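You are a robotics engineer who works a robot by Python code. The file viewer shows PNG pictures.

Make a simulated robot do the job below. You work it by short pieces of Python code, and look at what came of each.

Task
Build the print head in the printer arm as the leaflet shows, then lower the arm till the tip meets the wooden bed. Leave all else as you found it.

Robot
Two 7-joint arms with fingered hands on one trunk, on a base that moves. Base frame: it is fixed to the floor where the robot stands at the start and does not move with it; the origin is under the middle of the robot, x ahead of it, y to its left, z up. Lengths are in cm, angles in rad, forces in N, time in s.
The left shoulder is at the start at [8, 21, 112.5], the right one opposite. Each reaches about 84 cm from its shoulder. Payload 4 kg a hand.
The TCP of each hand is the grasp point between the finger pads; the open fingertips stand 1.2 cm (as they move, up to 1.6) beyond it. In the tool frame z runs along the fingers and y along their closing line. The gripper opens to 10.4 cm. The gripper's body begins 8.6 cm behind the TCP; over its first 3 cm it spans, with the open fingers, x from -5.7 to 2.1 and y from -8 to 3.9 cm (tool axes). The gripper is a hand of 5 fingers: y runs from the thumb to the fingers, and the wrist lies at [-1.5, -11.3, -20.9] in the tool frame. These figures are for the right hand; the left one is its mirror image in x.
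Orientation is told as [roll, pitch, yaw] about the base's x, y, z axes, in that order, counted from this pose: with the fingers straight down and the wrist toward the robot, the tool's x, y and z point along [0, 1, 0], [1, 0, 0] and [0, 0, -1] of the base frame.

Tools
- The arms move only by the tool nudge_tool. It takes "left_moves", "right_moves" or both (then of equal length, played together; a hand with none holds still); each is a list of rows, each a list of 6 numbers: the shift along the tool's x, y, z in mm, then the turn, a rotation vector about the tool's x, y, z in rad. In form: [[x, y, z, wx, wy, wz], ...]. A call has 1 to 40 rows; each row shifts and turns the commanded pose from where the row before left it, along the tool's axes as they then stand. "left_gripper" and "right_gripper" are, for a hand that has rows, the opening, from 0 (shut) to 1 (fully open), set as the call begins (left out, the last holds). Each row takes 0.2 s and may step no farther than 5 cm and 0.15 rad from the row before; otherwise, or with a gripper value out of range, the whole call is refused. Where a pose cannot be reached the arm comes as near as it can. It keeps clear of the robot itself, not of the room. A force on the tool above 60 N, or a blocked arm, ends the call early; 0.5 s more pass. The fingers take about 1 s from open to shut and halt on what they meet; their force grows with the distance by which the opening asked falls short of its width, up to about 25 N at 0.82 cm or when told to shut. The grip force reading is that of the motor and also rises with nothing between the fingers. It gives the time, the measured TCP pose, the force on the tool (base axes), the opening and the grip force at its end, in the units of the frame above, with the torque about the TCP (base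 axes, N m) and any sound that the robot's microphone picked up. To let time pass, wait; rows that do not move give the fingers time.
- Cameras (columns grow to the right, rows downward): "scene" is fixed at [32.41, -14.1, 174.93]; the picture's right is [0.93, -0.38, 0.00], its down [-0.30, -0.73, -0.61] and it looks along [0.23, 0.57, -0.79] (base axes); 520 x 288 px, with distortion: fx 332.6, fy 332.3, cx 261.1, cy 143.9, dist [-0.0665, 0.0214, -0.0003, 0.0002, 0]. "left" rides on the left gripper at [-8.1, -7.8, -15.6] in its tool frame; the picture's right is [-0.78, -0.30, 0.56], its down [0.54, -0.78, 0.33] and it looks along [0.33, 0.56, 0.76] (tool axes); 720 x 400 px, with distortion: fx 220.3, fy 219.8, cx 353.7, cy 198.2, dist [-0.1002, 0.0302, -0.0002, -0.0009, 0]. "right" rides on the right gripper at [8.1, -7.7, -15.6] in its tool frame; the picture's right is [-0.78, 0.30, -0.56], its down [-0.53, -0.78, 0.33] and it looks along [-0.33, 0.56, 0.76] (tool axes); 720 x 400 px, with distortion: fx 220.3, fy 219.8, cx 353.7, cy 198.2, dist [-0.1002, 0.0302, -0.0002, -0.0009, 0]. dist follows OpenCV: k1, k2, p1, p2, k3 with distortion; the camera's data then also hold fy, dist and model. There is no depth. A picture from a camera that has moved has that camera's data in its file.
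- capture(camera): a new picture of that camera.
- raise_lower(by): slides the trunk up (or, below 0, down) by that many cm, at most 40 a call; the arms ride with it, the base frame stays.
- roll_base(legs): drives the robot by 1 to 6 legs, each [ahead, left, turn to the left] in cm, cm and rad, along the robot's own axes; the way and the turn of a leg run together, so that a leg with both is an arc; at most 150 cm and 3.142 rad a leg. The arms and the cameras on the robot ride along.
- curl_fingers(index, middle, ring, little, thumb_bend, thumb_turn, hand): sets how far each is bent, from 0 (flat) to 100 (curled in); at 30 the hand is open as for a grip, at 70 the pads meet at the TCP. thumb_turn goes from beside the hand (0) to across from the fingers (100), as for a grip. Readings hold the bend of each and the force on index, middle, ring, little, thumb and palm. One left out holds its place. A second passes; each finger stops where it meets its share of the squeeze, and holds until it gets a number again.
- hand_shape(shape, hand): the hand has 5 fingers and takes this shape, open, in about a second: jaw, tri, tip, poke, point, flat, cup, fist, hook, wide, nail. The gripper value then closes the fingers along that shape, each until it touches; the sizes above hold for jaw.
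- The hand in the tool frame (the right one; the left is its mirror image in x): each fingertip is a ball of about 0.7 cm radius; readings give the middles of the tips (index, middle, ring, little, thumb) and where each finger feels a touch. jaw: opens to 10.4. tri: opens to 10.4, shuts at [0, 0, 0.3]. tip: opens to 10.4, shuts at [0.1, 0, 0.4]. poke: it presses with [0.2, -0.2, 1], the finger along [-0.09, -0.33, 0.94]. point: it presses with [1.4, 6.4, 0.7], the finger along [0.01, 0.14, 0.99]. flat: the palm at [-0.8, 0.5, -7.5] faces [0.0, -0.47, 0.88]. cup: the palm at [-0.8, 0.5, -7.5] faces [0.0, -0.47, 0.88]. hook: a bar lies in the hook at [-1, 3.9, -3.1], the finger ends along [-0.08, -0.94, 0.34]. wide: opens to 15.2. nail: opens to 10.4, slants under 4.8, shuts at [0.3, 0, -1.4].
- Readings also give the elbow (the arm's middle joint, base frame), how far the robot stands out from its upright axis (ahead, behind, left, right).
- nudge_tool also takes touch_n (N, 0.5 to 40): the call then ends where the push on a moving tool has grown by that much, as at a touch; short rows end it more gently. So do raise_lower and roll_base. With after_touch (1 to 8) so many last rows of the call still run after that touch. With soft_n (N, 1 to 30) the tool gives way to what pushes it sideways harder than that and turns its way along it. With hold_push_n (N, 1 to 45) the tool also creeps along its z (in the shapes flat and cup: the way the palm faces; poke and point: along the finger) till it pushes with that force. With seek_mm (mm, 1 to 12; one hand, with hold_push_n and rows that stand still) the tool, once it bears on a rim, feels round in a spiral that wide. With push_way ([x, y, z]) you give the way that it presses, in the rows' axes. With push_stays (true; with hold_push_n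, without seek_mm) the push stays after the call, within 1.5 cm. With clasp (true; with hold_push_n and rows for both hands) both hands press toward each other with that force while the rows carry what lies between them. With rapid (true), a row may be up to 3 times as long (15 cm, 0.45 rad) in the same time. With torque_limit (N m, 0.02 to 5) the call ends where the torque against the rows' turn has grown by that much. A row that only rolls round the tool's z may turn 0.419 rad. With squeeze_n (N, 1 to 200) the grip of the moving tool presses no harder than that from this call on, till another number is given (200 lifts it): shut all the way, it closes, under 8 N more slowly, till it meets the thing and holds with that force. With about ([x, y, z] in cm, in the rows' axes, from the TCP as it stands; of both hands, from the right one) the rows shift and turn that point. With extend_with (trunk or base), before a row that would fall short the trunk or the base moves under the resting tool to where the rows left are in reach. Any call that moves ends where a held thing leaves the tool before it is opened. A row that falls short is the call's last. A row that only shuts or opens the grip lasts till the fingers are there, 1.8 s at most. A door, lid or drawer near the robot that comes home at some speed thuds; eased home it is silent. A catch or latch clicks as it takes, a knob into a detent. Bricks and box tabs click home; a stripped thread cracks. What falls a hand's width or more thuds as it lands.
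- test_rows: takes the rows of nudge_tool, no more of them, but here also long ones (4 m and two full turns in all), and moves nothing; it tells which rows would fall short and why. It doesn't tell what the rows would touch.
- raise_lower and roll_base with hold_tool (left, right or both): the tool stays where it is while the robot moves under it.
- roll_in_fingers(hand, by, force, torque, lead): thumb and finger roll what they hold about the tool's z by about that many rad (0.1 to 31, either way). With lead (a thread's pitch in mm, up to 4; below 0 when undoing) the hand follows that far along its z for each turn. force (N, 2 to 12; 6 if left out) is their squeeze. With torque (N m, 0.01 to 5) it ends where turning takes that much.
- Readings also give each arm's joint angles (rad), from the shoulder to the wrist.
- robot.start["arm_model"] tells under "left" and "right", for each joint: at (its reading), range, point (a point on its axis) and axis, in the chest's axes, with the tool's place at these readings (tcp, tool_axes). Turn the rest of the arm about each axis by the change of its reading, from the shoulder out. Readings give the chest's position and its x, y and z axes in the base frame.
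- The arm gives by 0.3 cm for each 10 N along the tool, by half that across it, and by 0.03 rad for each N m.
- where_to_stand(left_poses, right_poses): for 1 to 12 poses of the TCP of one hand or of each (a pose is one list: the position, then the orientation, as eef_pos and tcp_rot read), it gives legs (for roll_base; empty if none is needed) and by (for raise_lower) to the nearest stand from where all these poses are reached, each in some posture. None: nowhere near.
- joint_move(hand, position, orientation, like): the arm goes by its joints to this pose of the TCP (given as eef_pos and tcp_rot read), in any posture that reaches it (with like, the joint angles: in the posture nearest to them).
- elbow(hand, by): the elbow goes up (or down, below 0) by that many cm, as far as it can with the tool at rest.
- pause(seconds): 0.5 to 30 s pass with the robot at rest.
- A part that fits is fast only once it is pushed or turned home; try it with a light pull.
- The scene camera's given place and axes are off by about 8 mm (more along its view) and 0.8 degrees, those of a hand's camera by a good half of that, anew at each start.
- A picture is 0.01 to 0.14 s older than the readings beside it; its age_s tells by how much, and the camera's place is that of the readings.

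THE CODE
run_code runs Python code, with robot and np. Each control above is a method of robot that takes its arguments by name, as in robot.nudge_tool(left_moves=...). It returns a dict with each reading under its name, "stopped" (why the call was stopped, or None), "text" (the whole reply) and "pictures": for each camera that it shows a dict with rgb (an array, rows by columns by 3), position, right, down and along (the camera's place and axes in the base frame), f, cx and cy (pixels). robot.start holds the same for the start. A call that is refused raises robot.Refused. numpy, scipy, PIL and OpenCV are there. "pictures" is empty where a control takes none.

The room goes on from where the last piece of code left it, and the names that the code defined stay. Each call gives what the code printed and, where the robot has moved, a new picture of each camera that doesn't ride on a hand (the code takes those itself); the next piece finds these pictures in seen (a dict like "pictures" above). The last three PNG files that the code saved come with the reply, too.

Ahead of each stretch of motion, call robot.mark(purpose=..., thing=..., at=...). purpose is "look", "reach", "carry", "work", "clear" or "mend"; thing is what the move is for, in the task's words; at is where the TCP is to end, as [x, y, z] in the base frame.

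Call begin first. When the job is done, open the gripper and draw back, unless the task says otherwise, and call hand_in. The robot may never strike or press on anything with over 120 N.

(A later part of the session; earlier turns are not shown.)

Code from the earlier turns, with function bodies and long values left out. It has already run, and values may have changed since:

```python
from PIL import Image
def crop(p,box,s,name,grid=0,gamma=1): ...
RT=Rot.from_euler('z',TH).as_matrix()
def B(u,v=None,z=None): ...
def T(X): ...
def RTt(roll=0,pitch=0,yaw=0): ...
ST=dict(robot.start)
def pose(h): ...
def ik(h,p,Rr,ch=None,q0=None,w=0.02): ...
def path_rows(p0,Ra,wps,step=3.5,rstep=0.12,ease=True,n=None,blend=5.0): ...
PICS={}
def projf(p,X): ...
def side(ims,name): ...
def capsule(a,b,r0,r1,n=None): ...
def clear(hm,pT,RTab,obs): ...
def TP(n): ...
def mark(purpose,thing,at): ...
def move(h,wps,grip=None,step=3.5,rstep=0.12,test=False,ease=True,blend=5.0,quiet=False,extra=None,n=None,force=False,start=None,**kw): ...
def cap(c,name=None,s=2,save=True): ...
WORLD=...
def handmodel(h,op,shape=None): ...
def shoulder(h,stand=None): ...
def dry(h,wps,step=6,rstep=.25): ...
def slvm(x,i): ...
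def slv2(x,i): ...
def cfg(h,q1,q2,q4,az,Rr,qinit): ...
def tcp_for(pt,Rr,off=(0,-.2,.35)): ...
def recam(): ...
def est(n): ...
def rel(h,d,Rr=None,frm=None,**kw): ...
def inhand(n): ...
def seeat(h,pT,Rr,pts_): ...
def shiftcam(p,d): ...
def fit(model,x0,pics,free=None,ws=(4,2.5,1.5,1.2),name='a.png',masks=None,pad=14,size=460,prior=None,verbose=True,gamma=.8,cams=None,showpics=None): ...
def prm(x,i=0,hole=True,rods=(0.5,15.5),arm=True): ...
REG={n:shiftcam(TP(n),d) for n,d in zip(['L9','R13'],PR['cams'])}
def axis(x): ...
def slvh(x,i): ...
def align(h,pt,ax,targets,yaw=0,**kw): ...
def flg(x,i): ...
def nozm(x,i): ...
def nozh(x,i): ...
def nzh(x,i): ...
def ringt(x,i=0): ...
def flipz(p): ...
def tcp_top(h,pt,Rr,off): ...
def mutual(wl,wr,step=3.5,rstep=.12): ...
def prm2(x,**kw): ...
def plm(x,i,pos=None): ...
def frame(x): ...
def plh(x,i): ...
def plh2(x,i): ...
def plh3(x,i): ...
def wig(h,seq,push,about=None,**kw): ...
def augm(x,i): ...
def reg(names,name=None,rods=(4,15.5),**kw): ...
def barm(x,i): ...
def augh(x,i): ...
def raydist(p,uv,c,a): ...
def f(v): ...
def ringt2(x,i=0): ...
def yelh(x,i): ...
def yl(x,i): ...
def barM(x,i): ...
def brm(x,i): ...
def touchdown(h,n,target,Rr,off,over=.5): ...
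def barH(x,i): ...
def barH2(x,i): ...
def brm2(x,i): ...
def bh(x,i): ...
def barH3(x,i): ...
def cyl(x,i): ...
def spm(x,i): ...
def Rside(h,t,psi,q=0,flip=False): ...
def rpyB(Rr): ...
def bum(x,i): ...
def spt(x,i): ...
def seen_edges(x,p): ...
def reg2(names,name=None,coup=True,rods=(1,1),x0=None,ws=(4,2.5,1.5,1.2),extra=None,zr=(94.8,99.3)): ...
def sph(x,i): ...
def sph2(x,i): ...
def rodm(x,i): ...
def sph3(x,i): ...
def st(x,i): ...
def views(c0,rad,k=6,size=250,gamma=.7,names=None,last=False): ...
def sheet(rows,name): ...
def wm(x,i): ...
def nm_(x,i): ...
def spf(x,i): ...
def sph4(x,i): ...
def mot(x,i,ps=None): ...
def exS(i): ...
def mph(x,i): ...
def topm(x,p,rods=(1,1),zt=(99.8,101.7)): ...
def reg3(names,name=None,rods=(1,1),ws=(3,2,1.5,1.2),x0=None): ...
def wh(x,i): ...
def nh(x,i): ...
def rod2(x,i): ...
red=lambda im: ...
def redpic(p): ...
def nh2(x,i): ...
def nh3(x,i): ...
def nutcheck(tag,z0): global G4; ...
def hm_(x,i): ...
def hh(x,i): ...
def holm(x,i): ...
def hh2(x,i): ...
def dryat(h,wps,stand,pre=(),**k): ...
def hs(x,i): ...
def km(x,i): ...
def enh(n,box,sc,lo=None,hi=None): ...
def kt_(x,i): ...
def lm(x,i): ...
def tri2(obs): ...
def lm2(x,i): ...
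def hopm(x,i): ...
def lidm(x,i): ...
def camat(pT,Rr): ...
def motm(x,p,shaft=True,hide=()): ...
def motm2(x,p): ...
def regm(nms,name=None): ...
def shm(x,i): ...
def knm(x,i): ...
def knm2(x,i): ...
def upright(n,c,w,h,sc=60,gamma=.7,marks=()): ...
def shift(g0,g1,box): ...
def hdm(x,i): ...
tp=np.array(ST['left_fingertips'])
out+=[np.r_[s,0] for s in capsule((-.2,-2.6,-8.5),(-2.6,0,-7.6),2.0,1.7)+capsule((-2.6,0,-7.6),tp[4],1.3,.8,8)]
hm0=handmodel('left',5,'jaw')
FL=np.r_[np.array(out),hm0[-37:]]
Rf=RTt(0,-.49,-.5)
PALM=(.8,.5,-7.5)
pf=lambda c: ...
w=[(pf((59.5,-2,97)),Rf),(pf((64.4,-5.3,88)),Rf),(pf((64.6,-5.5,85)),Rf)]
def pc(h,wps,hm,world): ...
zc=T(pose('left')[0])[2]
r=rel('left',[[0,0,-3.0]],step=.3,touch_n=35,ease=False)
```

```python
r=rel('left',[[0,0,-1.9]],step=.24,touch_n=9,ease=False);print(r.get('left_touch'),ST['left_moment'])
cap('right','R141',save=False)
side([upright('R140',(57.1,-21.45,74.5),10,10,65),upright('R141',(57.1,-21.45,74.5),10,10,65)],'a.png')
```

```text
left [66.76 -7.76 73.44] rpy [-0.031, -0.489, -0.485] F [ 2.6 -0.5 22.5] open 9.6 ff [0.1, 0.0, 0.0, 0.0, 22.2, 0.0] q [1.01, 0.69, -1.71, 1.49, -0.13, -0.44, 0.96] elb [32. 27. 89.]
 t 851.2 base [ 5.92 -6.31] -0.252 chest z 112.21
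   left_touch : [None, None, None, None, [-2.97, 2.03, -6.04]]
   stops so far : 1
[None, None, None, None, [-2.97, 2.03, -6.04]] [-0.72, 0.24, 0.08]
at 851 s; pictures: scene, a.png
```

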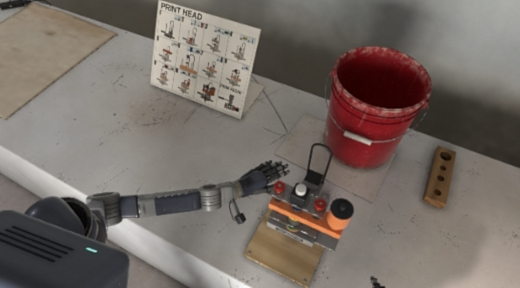

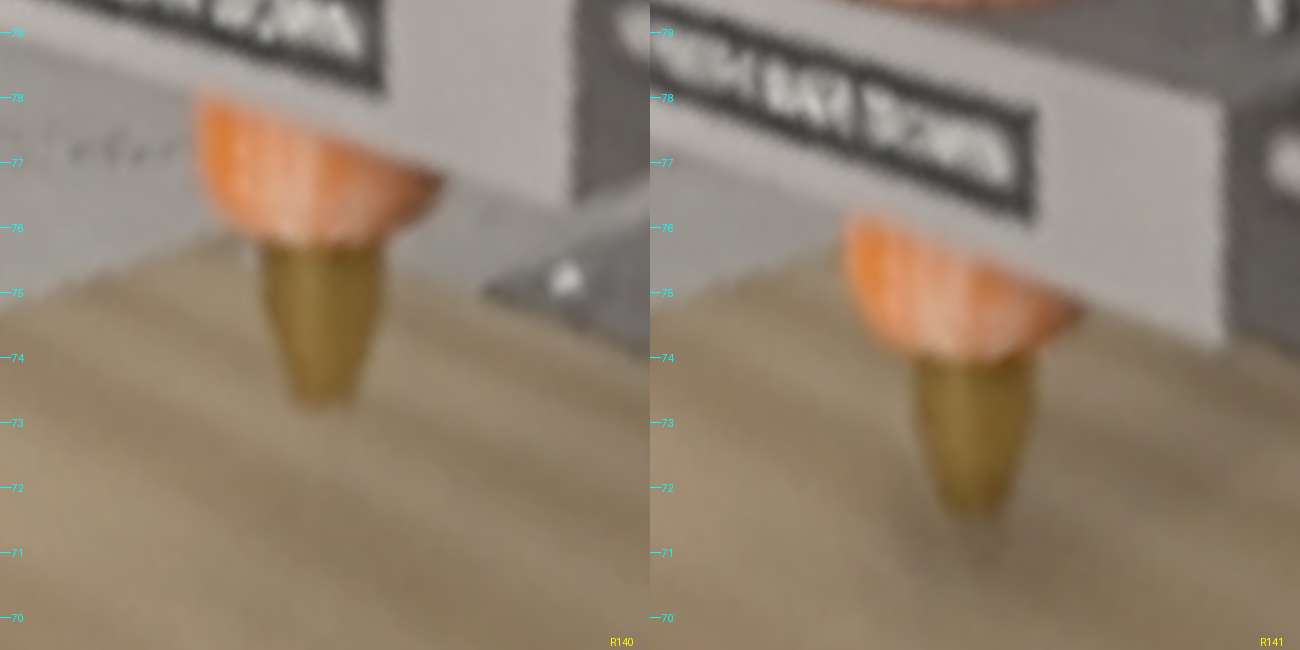

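```python
def bedm(x,i):
    b=lambda i,j,dz=0:np.array([57.09+(-12.88,9.01)[i],-21.44+(2*j-1)*10.935,71.06+dz]);mix=lambda a,c,t:a+(c-a)*t
    return [('line',b(0,0),b(0,1)),('line',b(0,0),b(1,0)),('line',b(0,1),mix(b(0,1),b(1,1),.55)),('line',b(1,0),mix(b(1,0),b(1,1),.15),5),('circ',b(0,0,.06)+[1.446,1.446,0],.476,(0,5.9)),('circ',b(0,1,.06)+[1.446,-1.446,0],.476,(0,5.9))]
def nzm(x,i):
    c=np.array([x['u'],x['v'],x['z']]);return [('circ',c,x['r0'],'near'),('side',c,c+[0,0,1.3],(x['r0'],x['r1'])),('circ',np.array([x['u'],x['v'],x['zs']]),1.1,(-.7,.7))]
def gap(n,z0,name=None):
    x=fit(bedm,dict(a=0),[n],free=[],cams=(.1,.003),ws=(3,2,1.5,1.2),name='b.png' if name else None,size=700,verbose=False);REG[n]=shiftcam(TP(n),x['cams'][0]);print(n,(x['cams'][0]*[1,1,1,1e3,1e3,1e3]).round(2))
    y=fit(nzm,dict(u=57.09,v=-21.44,z=z0,zs=z0+2.7,r0=.45,r1=.88),[REG[n]],free=['v','z','zs','r0','r1'],ws=(2.5,2,1.5,1.2),name=name,size=600,prior=dict(v=.1,r0=.05,r1=.05));print('   tip over bed %.2f, sleeve-tip %.2f'%(y['z']-71.06,y['zs']-y['z']));return y
gap('R139',75.0);gap('R140',73.3);gap('R141',71.6,'a.png');
```

```text
R139 [-0.09  0.06 -0.04  0.38  1.27  0.31]
v -21.18±0.02, z 74.87±0.03, zs 77.62±0.02, r0 0.47±0.03, r1 0.90±0.02 | med 0.11 px
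   tip over bed 3.81, sleeve-tip 2.76
R140 [-0.15  0.   -0.06  0.56  3.    0.94]
v -21.20±0.02, z 73.15±0.03, zs 75.90±0.02, r0 0.46±0.03, r1 0.89±0.02 | med 0.10 px
   tip over bed 2.09, sleeve-tip 2.75
R141 [-0.13  0.02 -0.06  0.41  2.86  1.31]
v -21.15±0.02, z 71.47±0.03, zs 74.17±0.02, r0 0.48±0.03, r1 0.93±0.03 | med 0.09 px
   tip over bed 0.41, sleeve-tip 2.70
at 851 s; pictures: b.png, a.png
```

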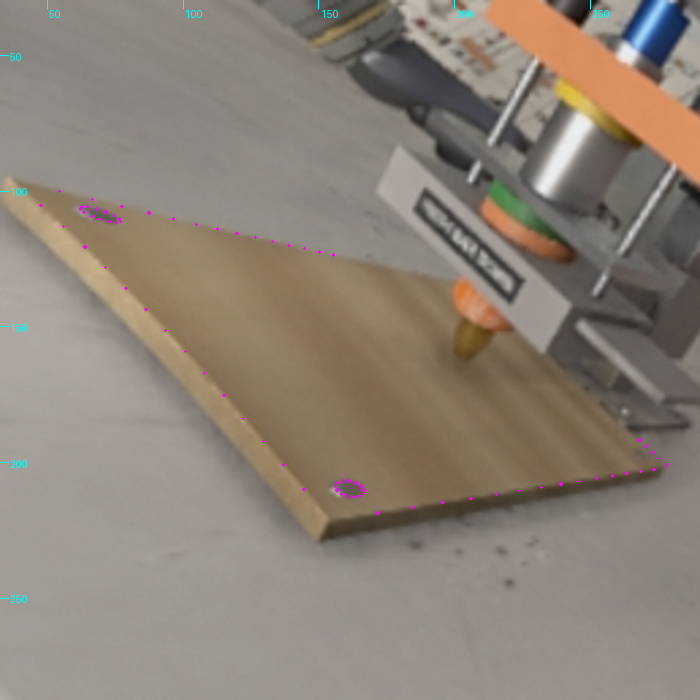

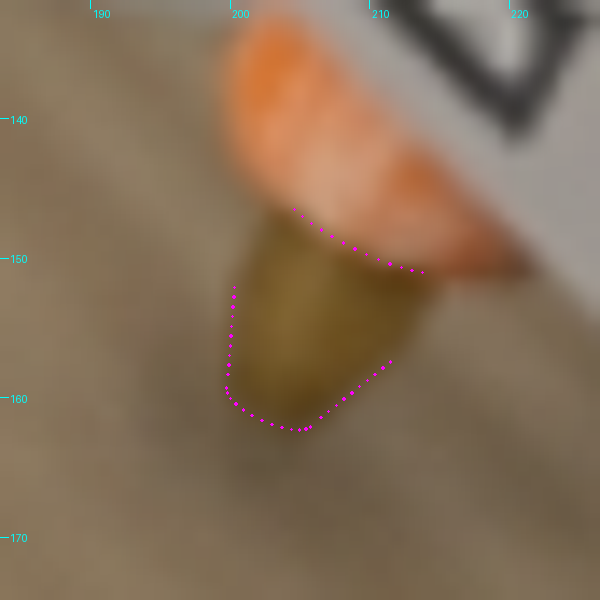

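```python
r=rel('left',[[0,0,-.7]],step=.1,touch_n=4,ease=False);print(r.get('left_touch'),ST['left_moment'])
cap('right','R142',save=False);gap('R142',71.06)
side([upright('R141',(57.1,-21.2,73.5),8,8,80),upright('R142',(57.1,-21.2,73.5),8,8,80)],'a.png')
```

```text
STOPPED: stopped in row 8 (left hand): the force on the tool changed by as much as was asked; the commanded pose now lies on the row's line, as far along as the tool got
left [66.77 -7.66 73.09] rpy [-0.033, -0.485, -0.477] F [ 1.5 -0.9  6.5] open 9.6 ff [0.0, 0.1, 0.1, 0.0, 7.2, 0.0] q [1.02, 0.69, -1.7, 1.49, -0.13, -0.45, 0.95] elb [32. 27. 90.]
 t 853.5 base [ 5.91 -6.3 ] -0.252 chest z 112.29
   left_touch : [None, None, None, None, [-3.27, 2.26, -5.73]]
   heard : thud
   stops so far : 1
   stopped in row 8 (left hand) : the force on the tool changed by as much as was asked; the commanded pose now lies on the row's line, as far along as the tool got
[None, None, None, None, [-3.27, 2.26, -5.73]] [-0.32, 0.1, 0.07]
R142 [-0.06 -0.03 -0.04 -0.98  1.81  0.11]
v -21.19±0.02, z 70.98±0.03, zs 73.71±0.02, r0 0.47±0.03, r1 0.91±0.02 | med 0.10 px
   tip over bed -0.08, sleeve-tip 2.73
at 854 s; pictures: scene, a.png
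```

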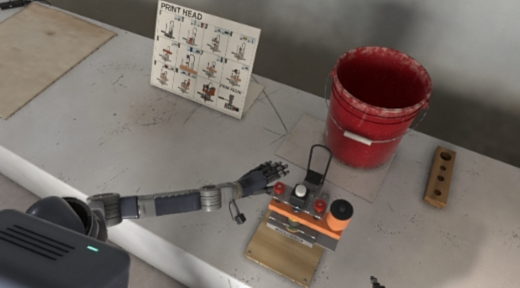

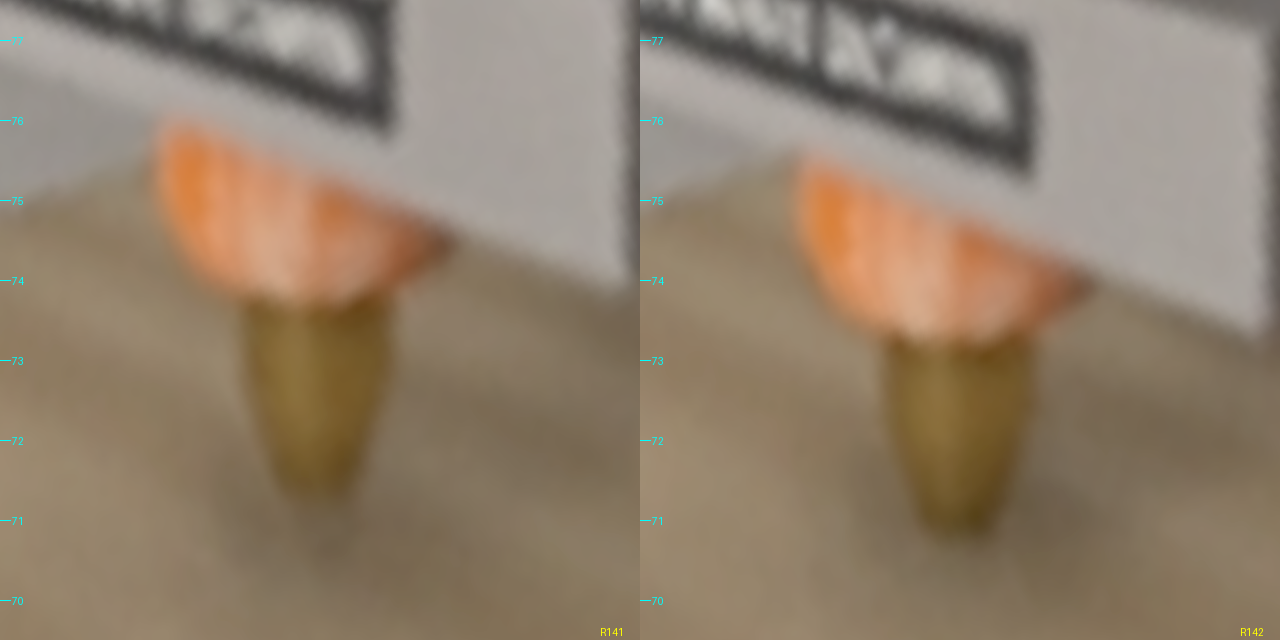

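```python
DZ=-3.87
W2={}
for k,o in WORLD.items():
    if k in('table','bed','bucket','leaflet','wall','rack'): W2[k]=o
    elif k=='block': W2[k]=o
    elif o[0]=='c': W2[k]=('c',o[1],o[2],o[3]+DZ,o[4]+DZ)
    else: W2[k]=('b',tuple(np.add(o[1],[0,0,DZ])),tuple(np.add(o[2],[0,0,DZ])))
WORLD.clear();WORLD.update(W2)
pn=T(pose('left')[0])
for pT,Rr in [((52,-1,79),RTt(0,-.6,-.5)),((50,-3,80),RTt(0,-.7,-.7)),((51,0,81),RTt(0,-.7,-.75)),((49,-2,79),RTt(0,-.6,-.8))]:
    c=camat(pT,Rr);uv=projf(c,np.array([[57.09,-21.44,71.1],[57.09,-21.44,100.8],[57,-32.9,101.5]]))
    w=[(pn+[0,.3,3.5],Rf),(pn+[-5,4,6],Rf),(pT,Rr)];print(pT,c['position'].round(0),uv.round(0).tolist(),dry('left',w));pc('left',w[1:],FL,{k:v for k,v in WORLD.items() if k!='lever'})
    X=np.array(pT)+FL[:,:3]@(RT.T@Rr).T;print('   end clearance %.1f'%min(v for k,v in clear(FL,np.array(pT,float),RT.T@Rr,WORLD).items()))
```

```text
(52, -1, 79) [35. -1. 87.] [[486.0, 154.0], [344.0, -89.0], [426.0, -180.0]] (4, 'every row is in reach')
{'arm': (4.3, 0.05), 'plate': (4.8, 0.26)}
   end clearance 6.9
(50, -3, 80) [33.  1. 87.] [[451.0, 187.0], [327.0, 10.0], [380.0, -19.0]] (4, 'every row is in reach')
{'arm': (4.3, 0.05), 'plate': (4.8, 0.24), 'bar': (4.8, 0.48)}
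   end clearance 5.7
(51, 0, 81) [34.  5. 88.] [[463.0, 181.0], [346.0, 11.0], [393.0, -14.0]] (4, 'every row is in reach')
{'arm': (4.3, 0.05), 'plate': (4.8, 0.24)}
   end clearance 8.4
(49, -2, 79) [33.  3. 87.] [[427.0, 173.0], [302.0, 2.0], [352.0, -25.0]] (4, 'every row is in reach')
{'arm': (4.3, 0.05), 'plate': (4.8, 0.23), 'bar': (4.9, 0.45)}
   end clearance 6.2
at 854 s; pictures: scene
```

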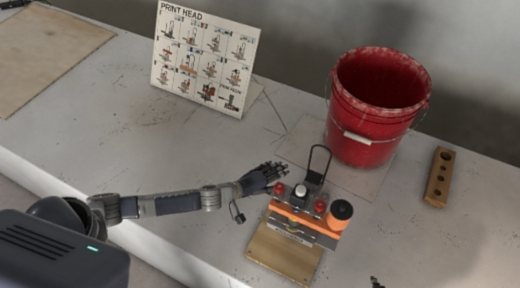

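```python
pT,Rr=np.array([47,3,81.5]),RTt(0,-.75,-.7)
w=[(pn+[0,.2,3.5],Rf),(pn+[-5,4,6],Rf),(pT,Rr)];t=dry('left',w);print(t,'end clearance %.1f'%min(v for k,v in clear(FL,pT,RT.T@Rr,WORLD).items()))
assert 'every row' in t[1]
mark('clear','handle bar of the printer arm',pT)
move('left',w,step=3.5,blend=4)
cap('left','L110',s=1.5);cap('right','R143',s=1.5)
gap('R143',71.06)
```

```text
(5, 'every row is in reach') end clearance 12.5
left [47.02  2.89 80.95] rpy [0.046, -0.748, -0.738] F [0.3 0.3 0.6] open 9.6 ff [0.0, 0.1, 0.0, 0.0, 0.1, 0.0] q [1.18, -0.56, -0.23, 2.08, 1.28, -1.42, -1.61] elb [ 8. -1. 88.]
 t 857.9 base [ 5.92 -6.31] -0.252 chest z 112.31
   stops so far : 1
R143 [-0.06  0.07 -0.05 -1.3   1.35  1.46]
v -21.23±0.02, z 70.97±0.03, zs 73.71±0.02, r0 0.45±0.03, r1 0.92±0.03 | med 0.13 px
   tip over bed -0.09, sleeve-tip 2.75
at 858 s; pictures: scene, L110.png, R143.png
```

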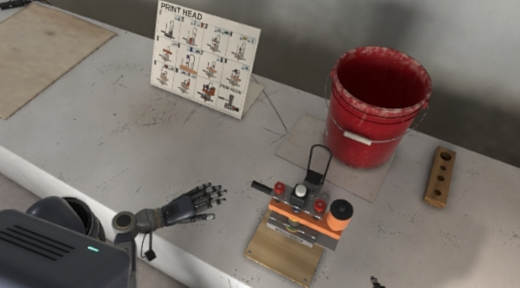

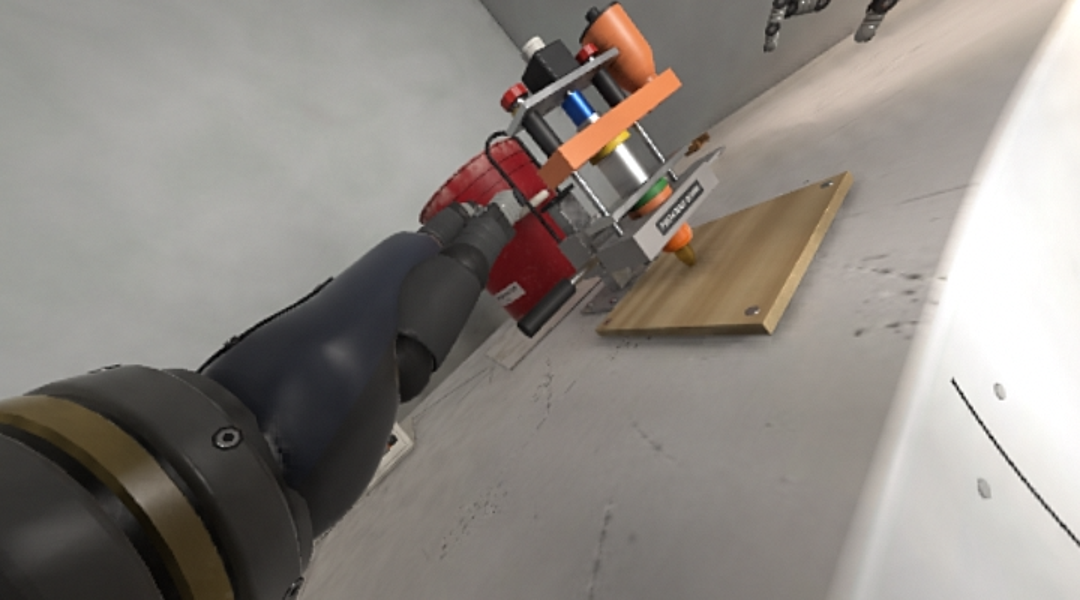

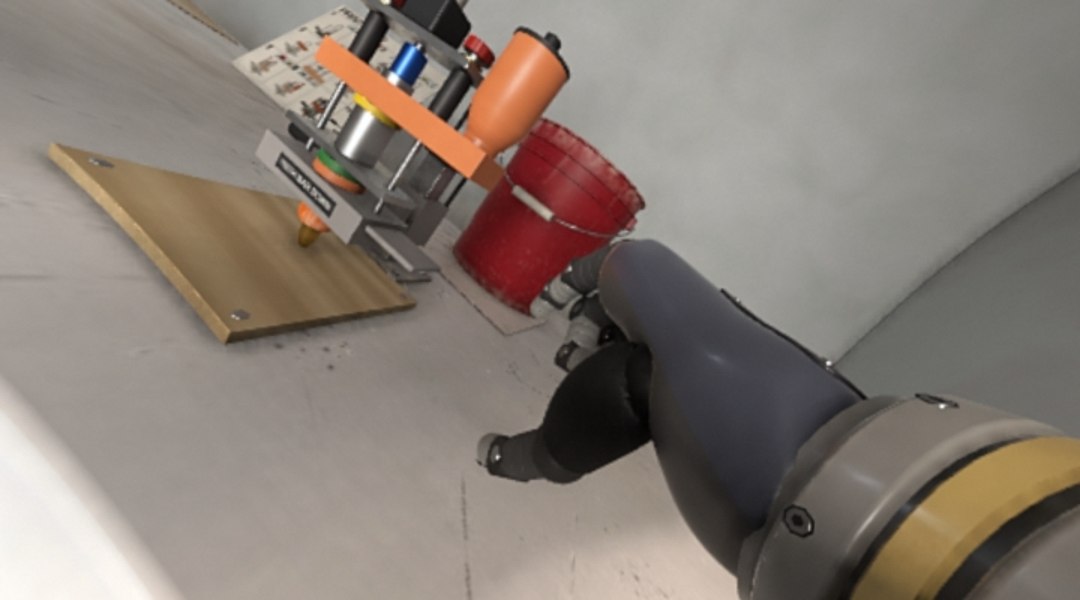

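```python
def bedm2(x,i):
    b=lambda i,j,dz=0:np.array([57.09+(-12.88,9.01)[i],-21.44+(2*j-1)*10.935,71.06+dz]);mix=lambda a,c,t:a+(c-a)*t
    return [('line',b(0,0),b(0,1)),('line',b(0,1),b(1,1)),('line',b(0,0),mix(b(0,0),b(1,0),.55)),('line',b(1,1),mix(b(1,1),b(1,0),.2),5),('circ',b(0,0,.06)+[1.446,1.446,0],.476,(0,5.9)),('circ',b(0,1,.06)+[1.446,-1.446,0],.476,(0,5.9))]
x=fit(bedm2,dict(a=0),['L110'],free=[],cams=(.1,.003),ws=(3,2,1.5,1.2),name=None,verbose=False);REG['L110']=shiftcam(TP('L110'),x['cams'][0]);print(x['cams'].round(3))
y=fit(nzm,dict(u=57.09,v=-21.35,z=71.05,zs=73.75,r0=.45,r1=.9),[REG['R143'],REG['L110']],ws=(2.5,2,1.5,1.2),name=None,prior=dict(r0=.05,r1=.05));print('tip over bed %.2f'%(y['z']-71.06))
for n in ('L110','R143'):
    PICS[n]['rgb']=np.mean([robot.capture(camera=PICS[n]['cam'])['pictures'][PICS[n]['cam']]['rgb'].astype(float) for k in range(5)],0).round().astype(np.uint8)
side([upright('L110',(57.1,-23,86),26,36,24),upright('R143',(57.1,-23,86),26,36,24),crop(PICS['LF3'],(325,270,415,370),8.6,'/tmp/x.jpg',grid=100)],'a.png')
s0=robot.start['pictures']['scene']['rgb'];s1=robot.capture(camera='scene')['pictures']['scene']['rgb']
sheet([[Image.fromarray(s0).resize((1040,576),Image.BICUBIC)],[Image.fromarray(s1).resize((1040,576),Image.BICUBIC)]],'b.png')
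```

```text
[[ 0.03  0.04  0.05  0.   -0.   -0.  ]]
u 56.88±0.01, v -21.43±0.01, z 71.12±0.03, zs 73.89±0.02, r0 0.46±0.02, r1 0.92±0.02 | med 0.10 px
tip over bed 0.06
at 858 s; pictures: b.png
```

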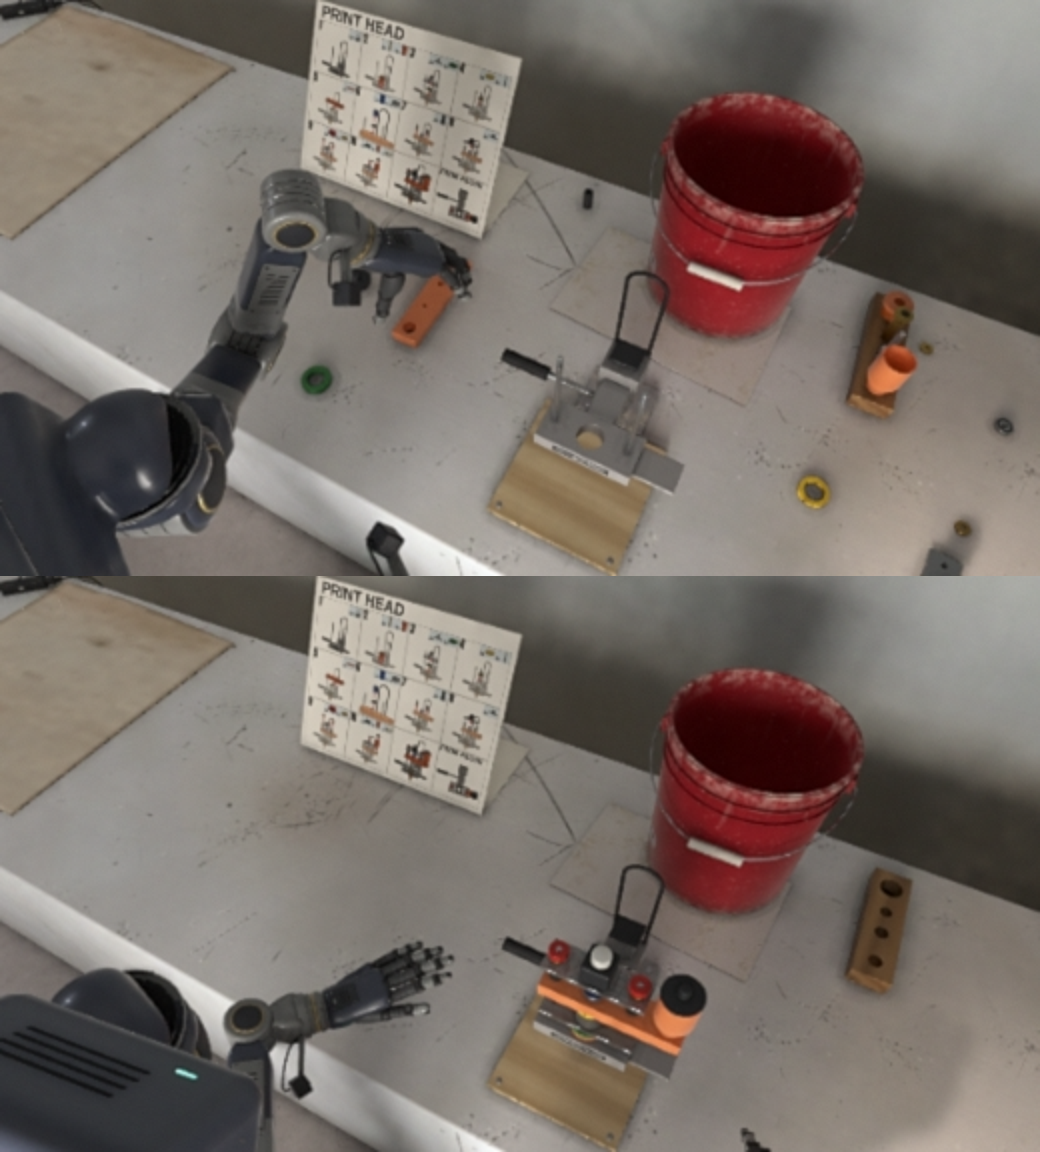

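```python
i1=upright('L110',(57.1,-23,86),26,36,24);i2=upright('R143',(57.1,-23,86),26,36,24);i3=Image.fromarray(PICS['LF3']['rgb'][270:370,325:415]).resize((540,600),Image.BICUBIC)
sheet([[i1,i2,i3]],'final.png')
sheet([[upright('L110',(57.0,-21.43,73),7,6,100),upright('R143',(57.0,-21.43,73),7,6,100)]],'tip.png')
```

```text
at 858 s; pictures: final.png, tip.png
```

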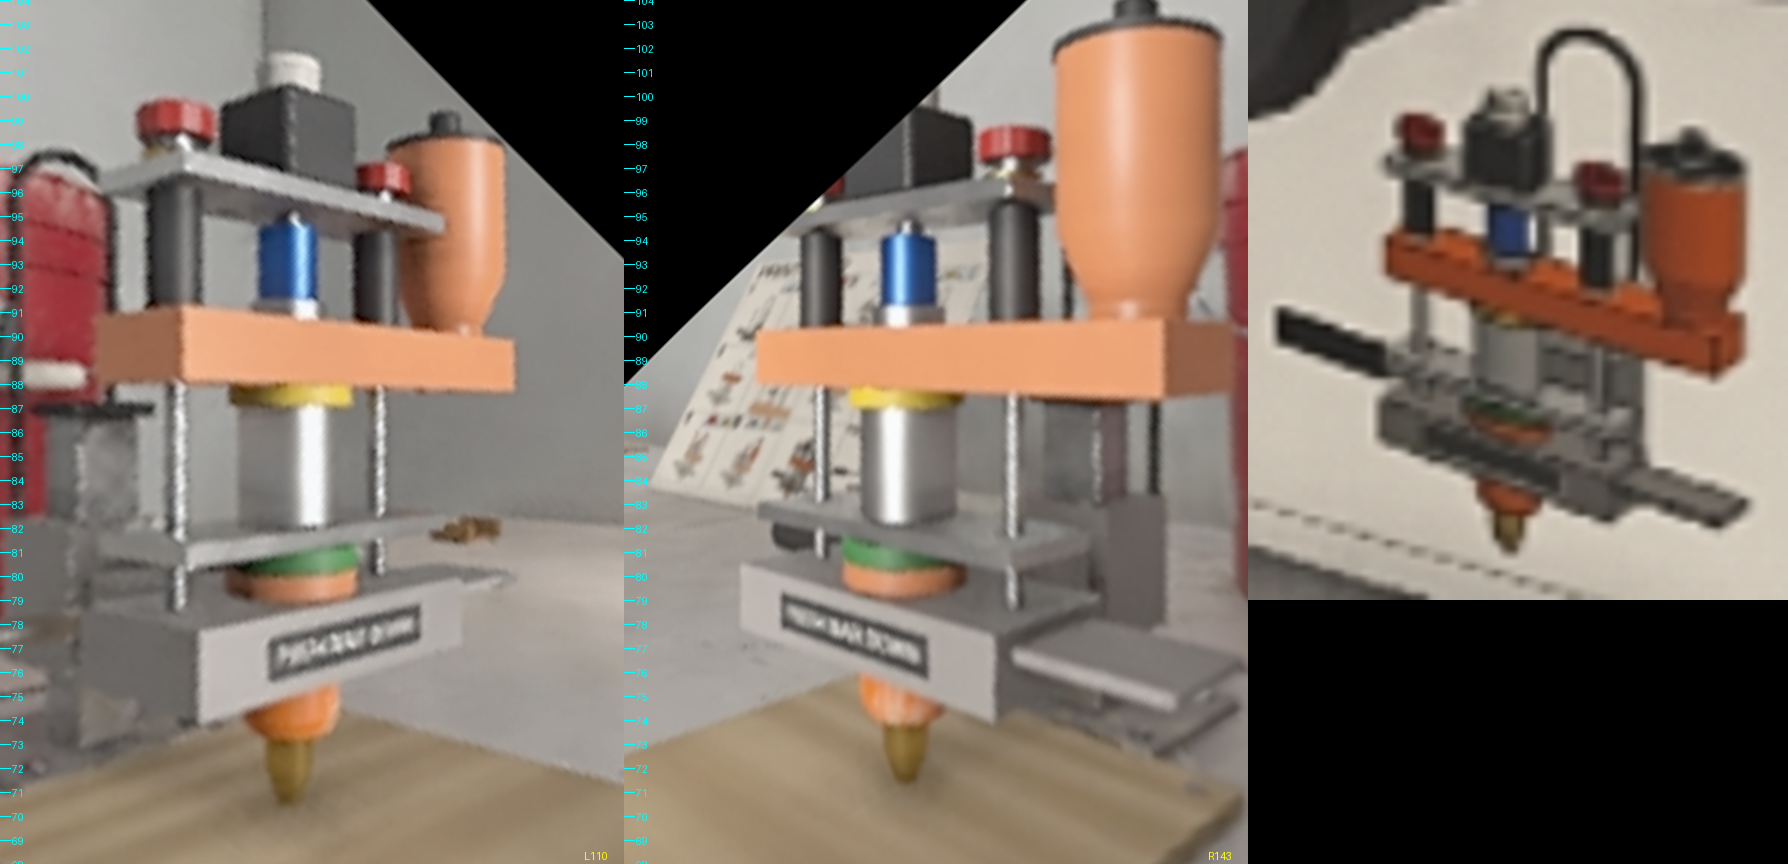

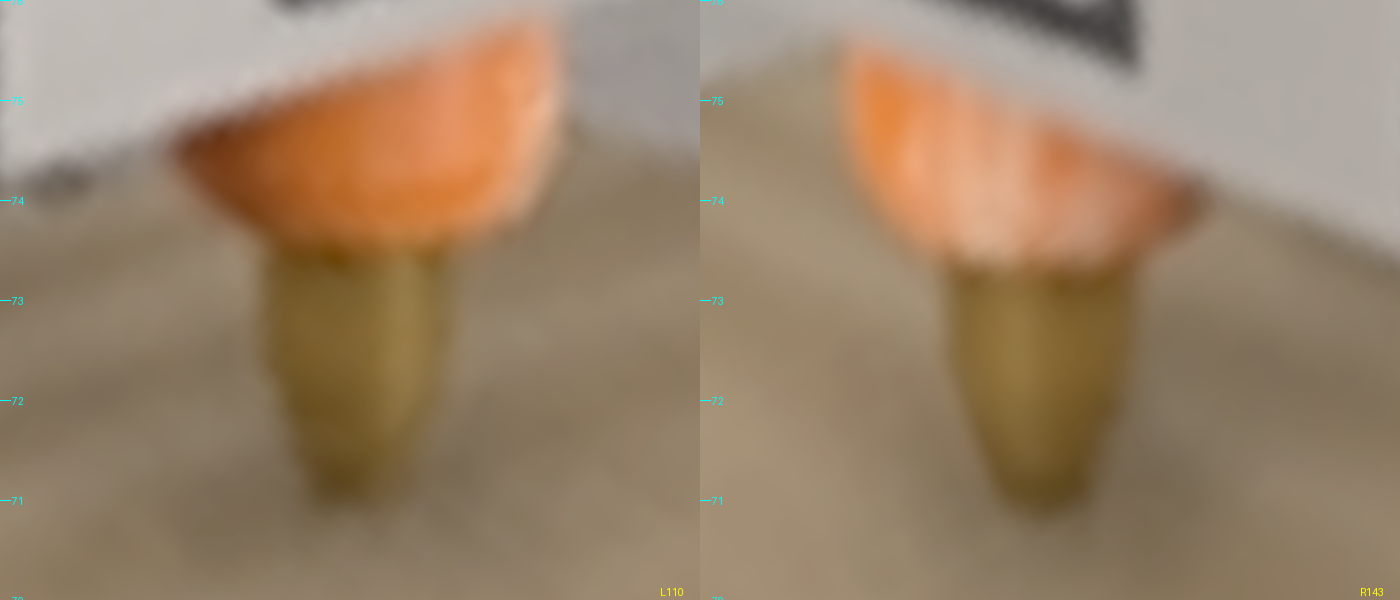

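Request:
hand_in()

```text
Handed in.
```

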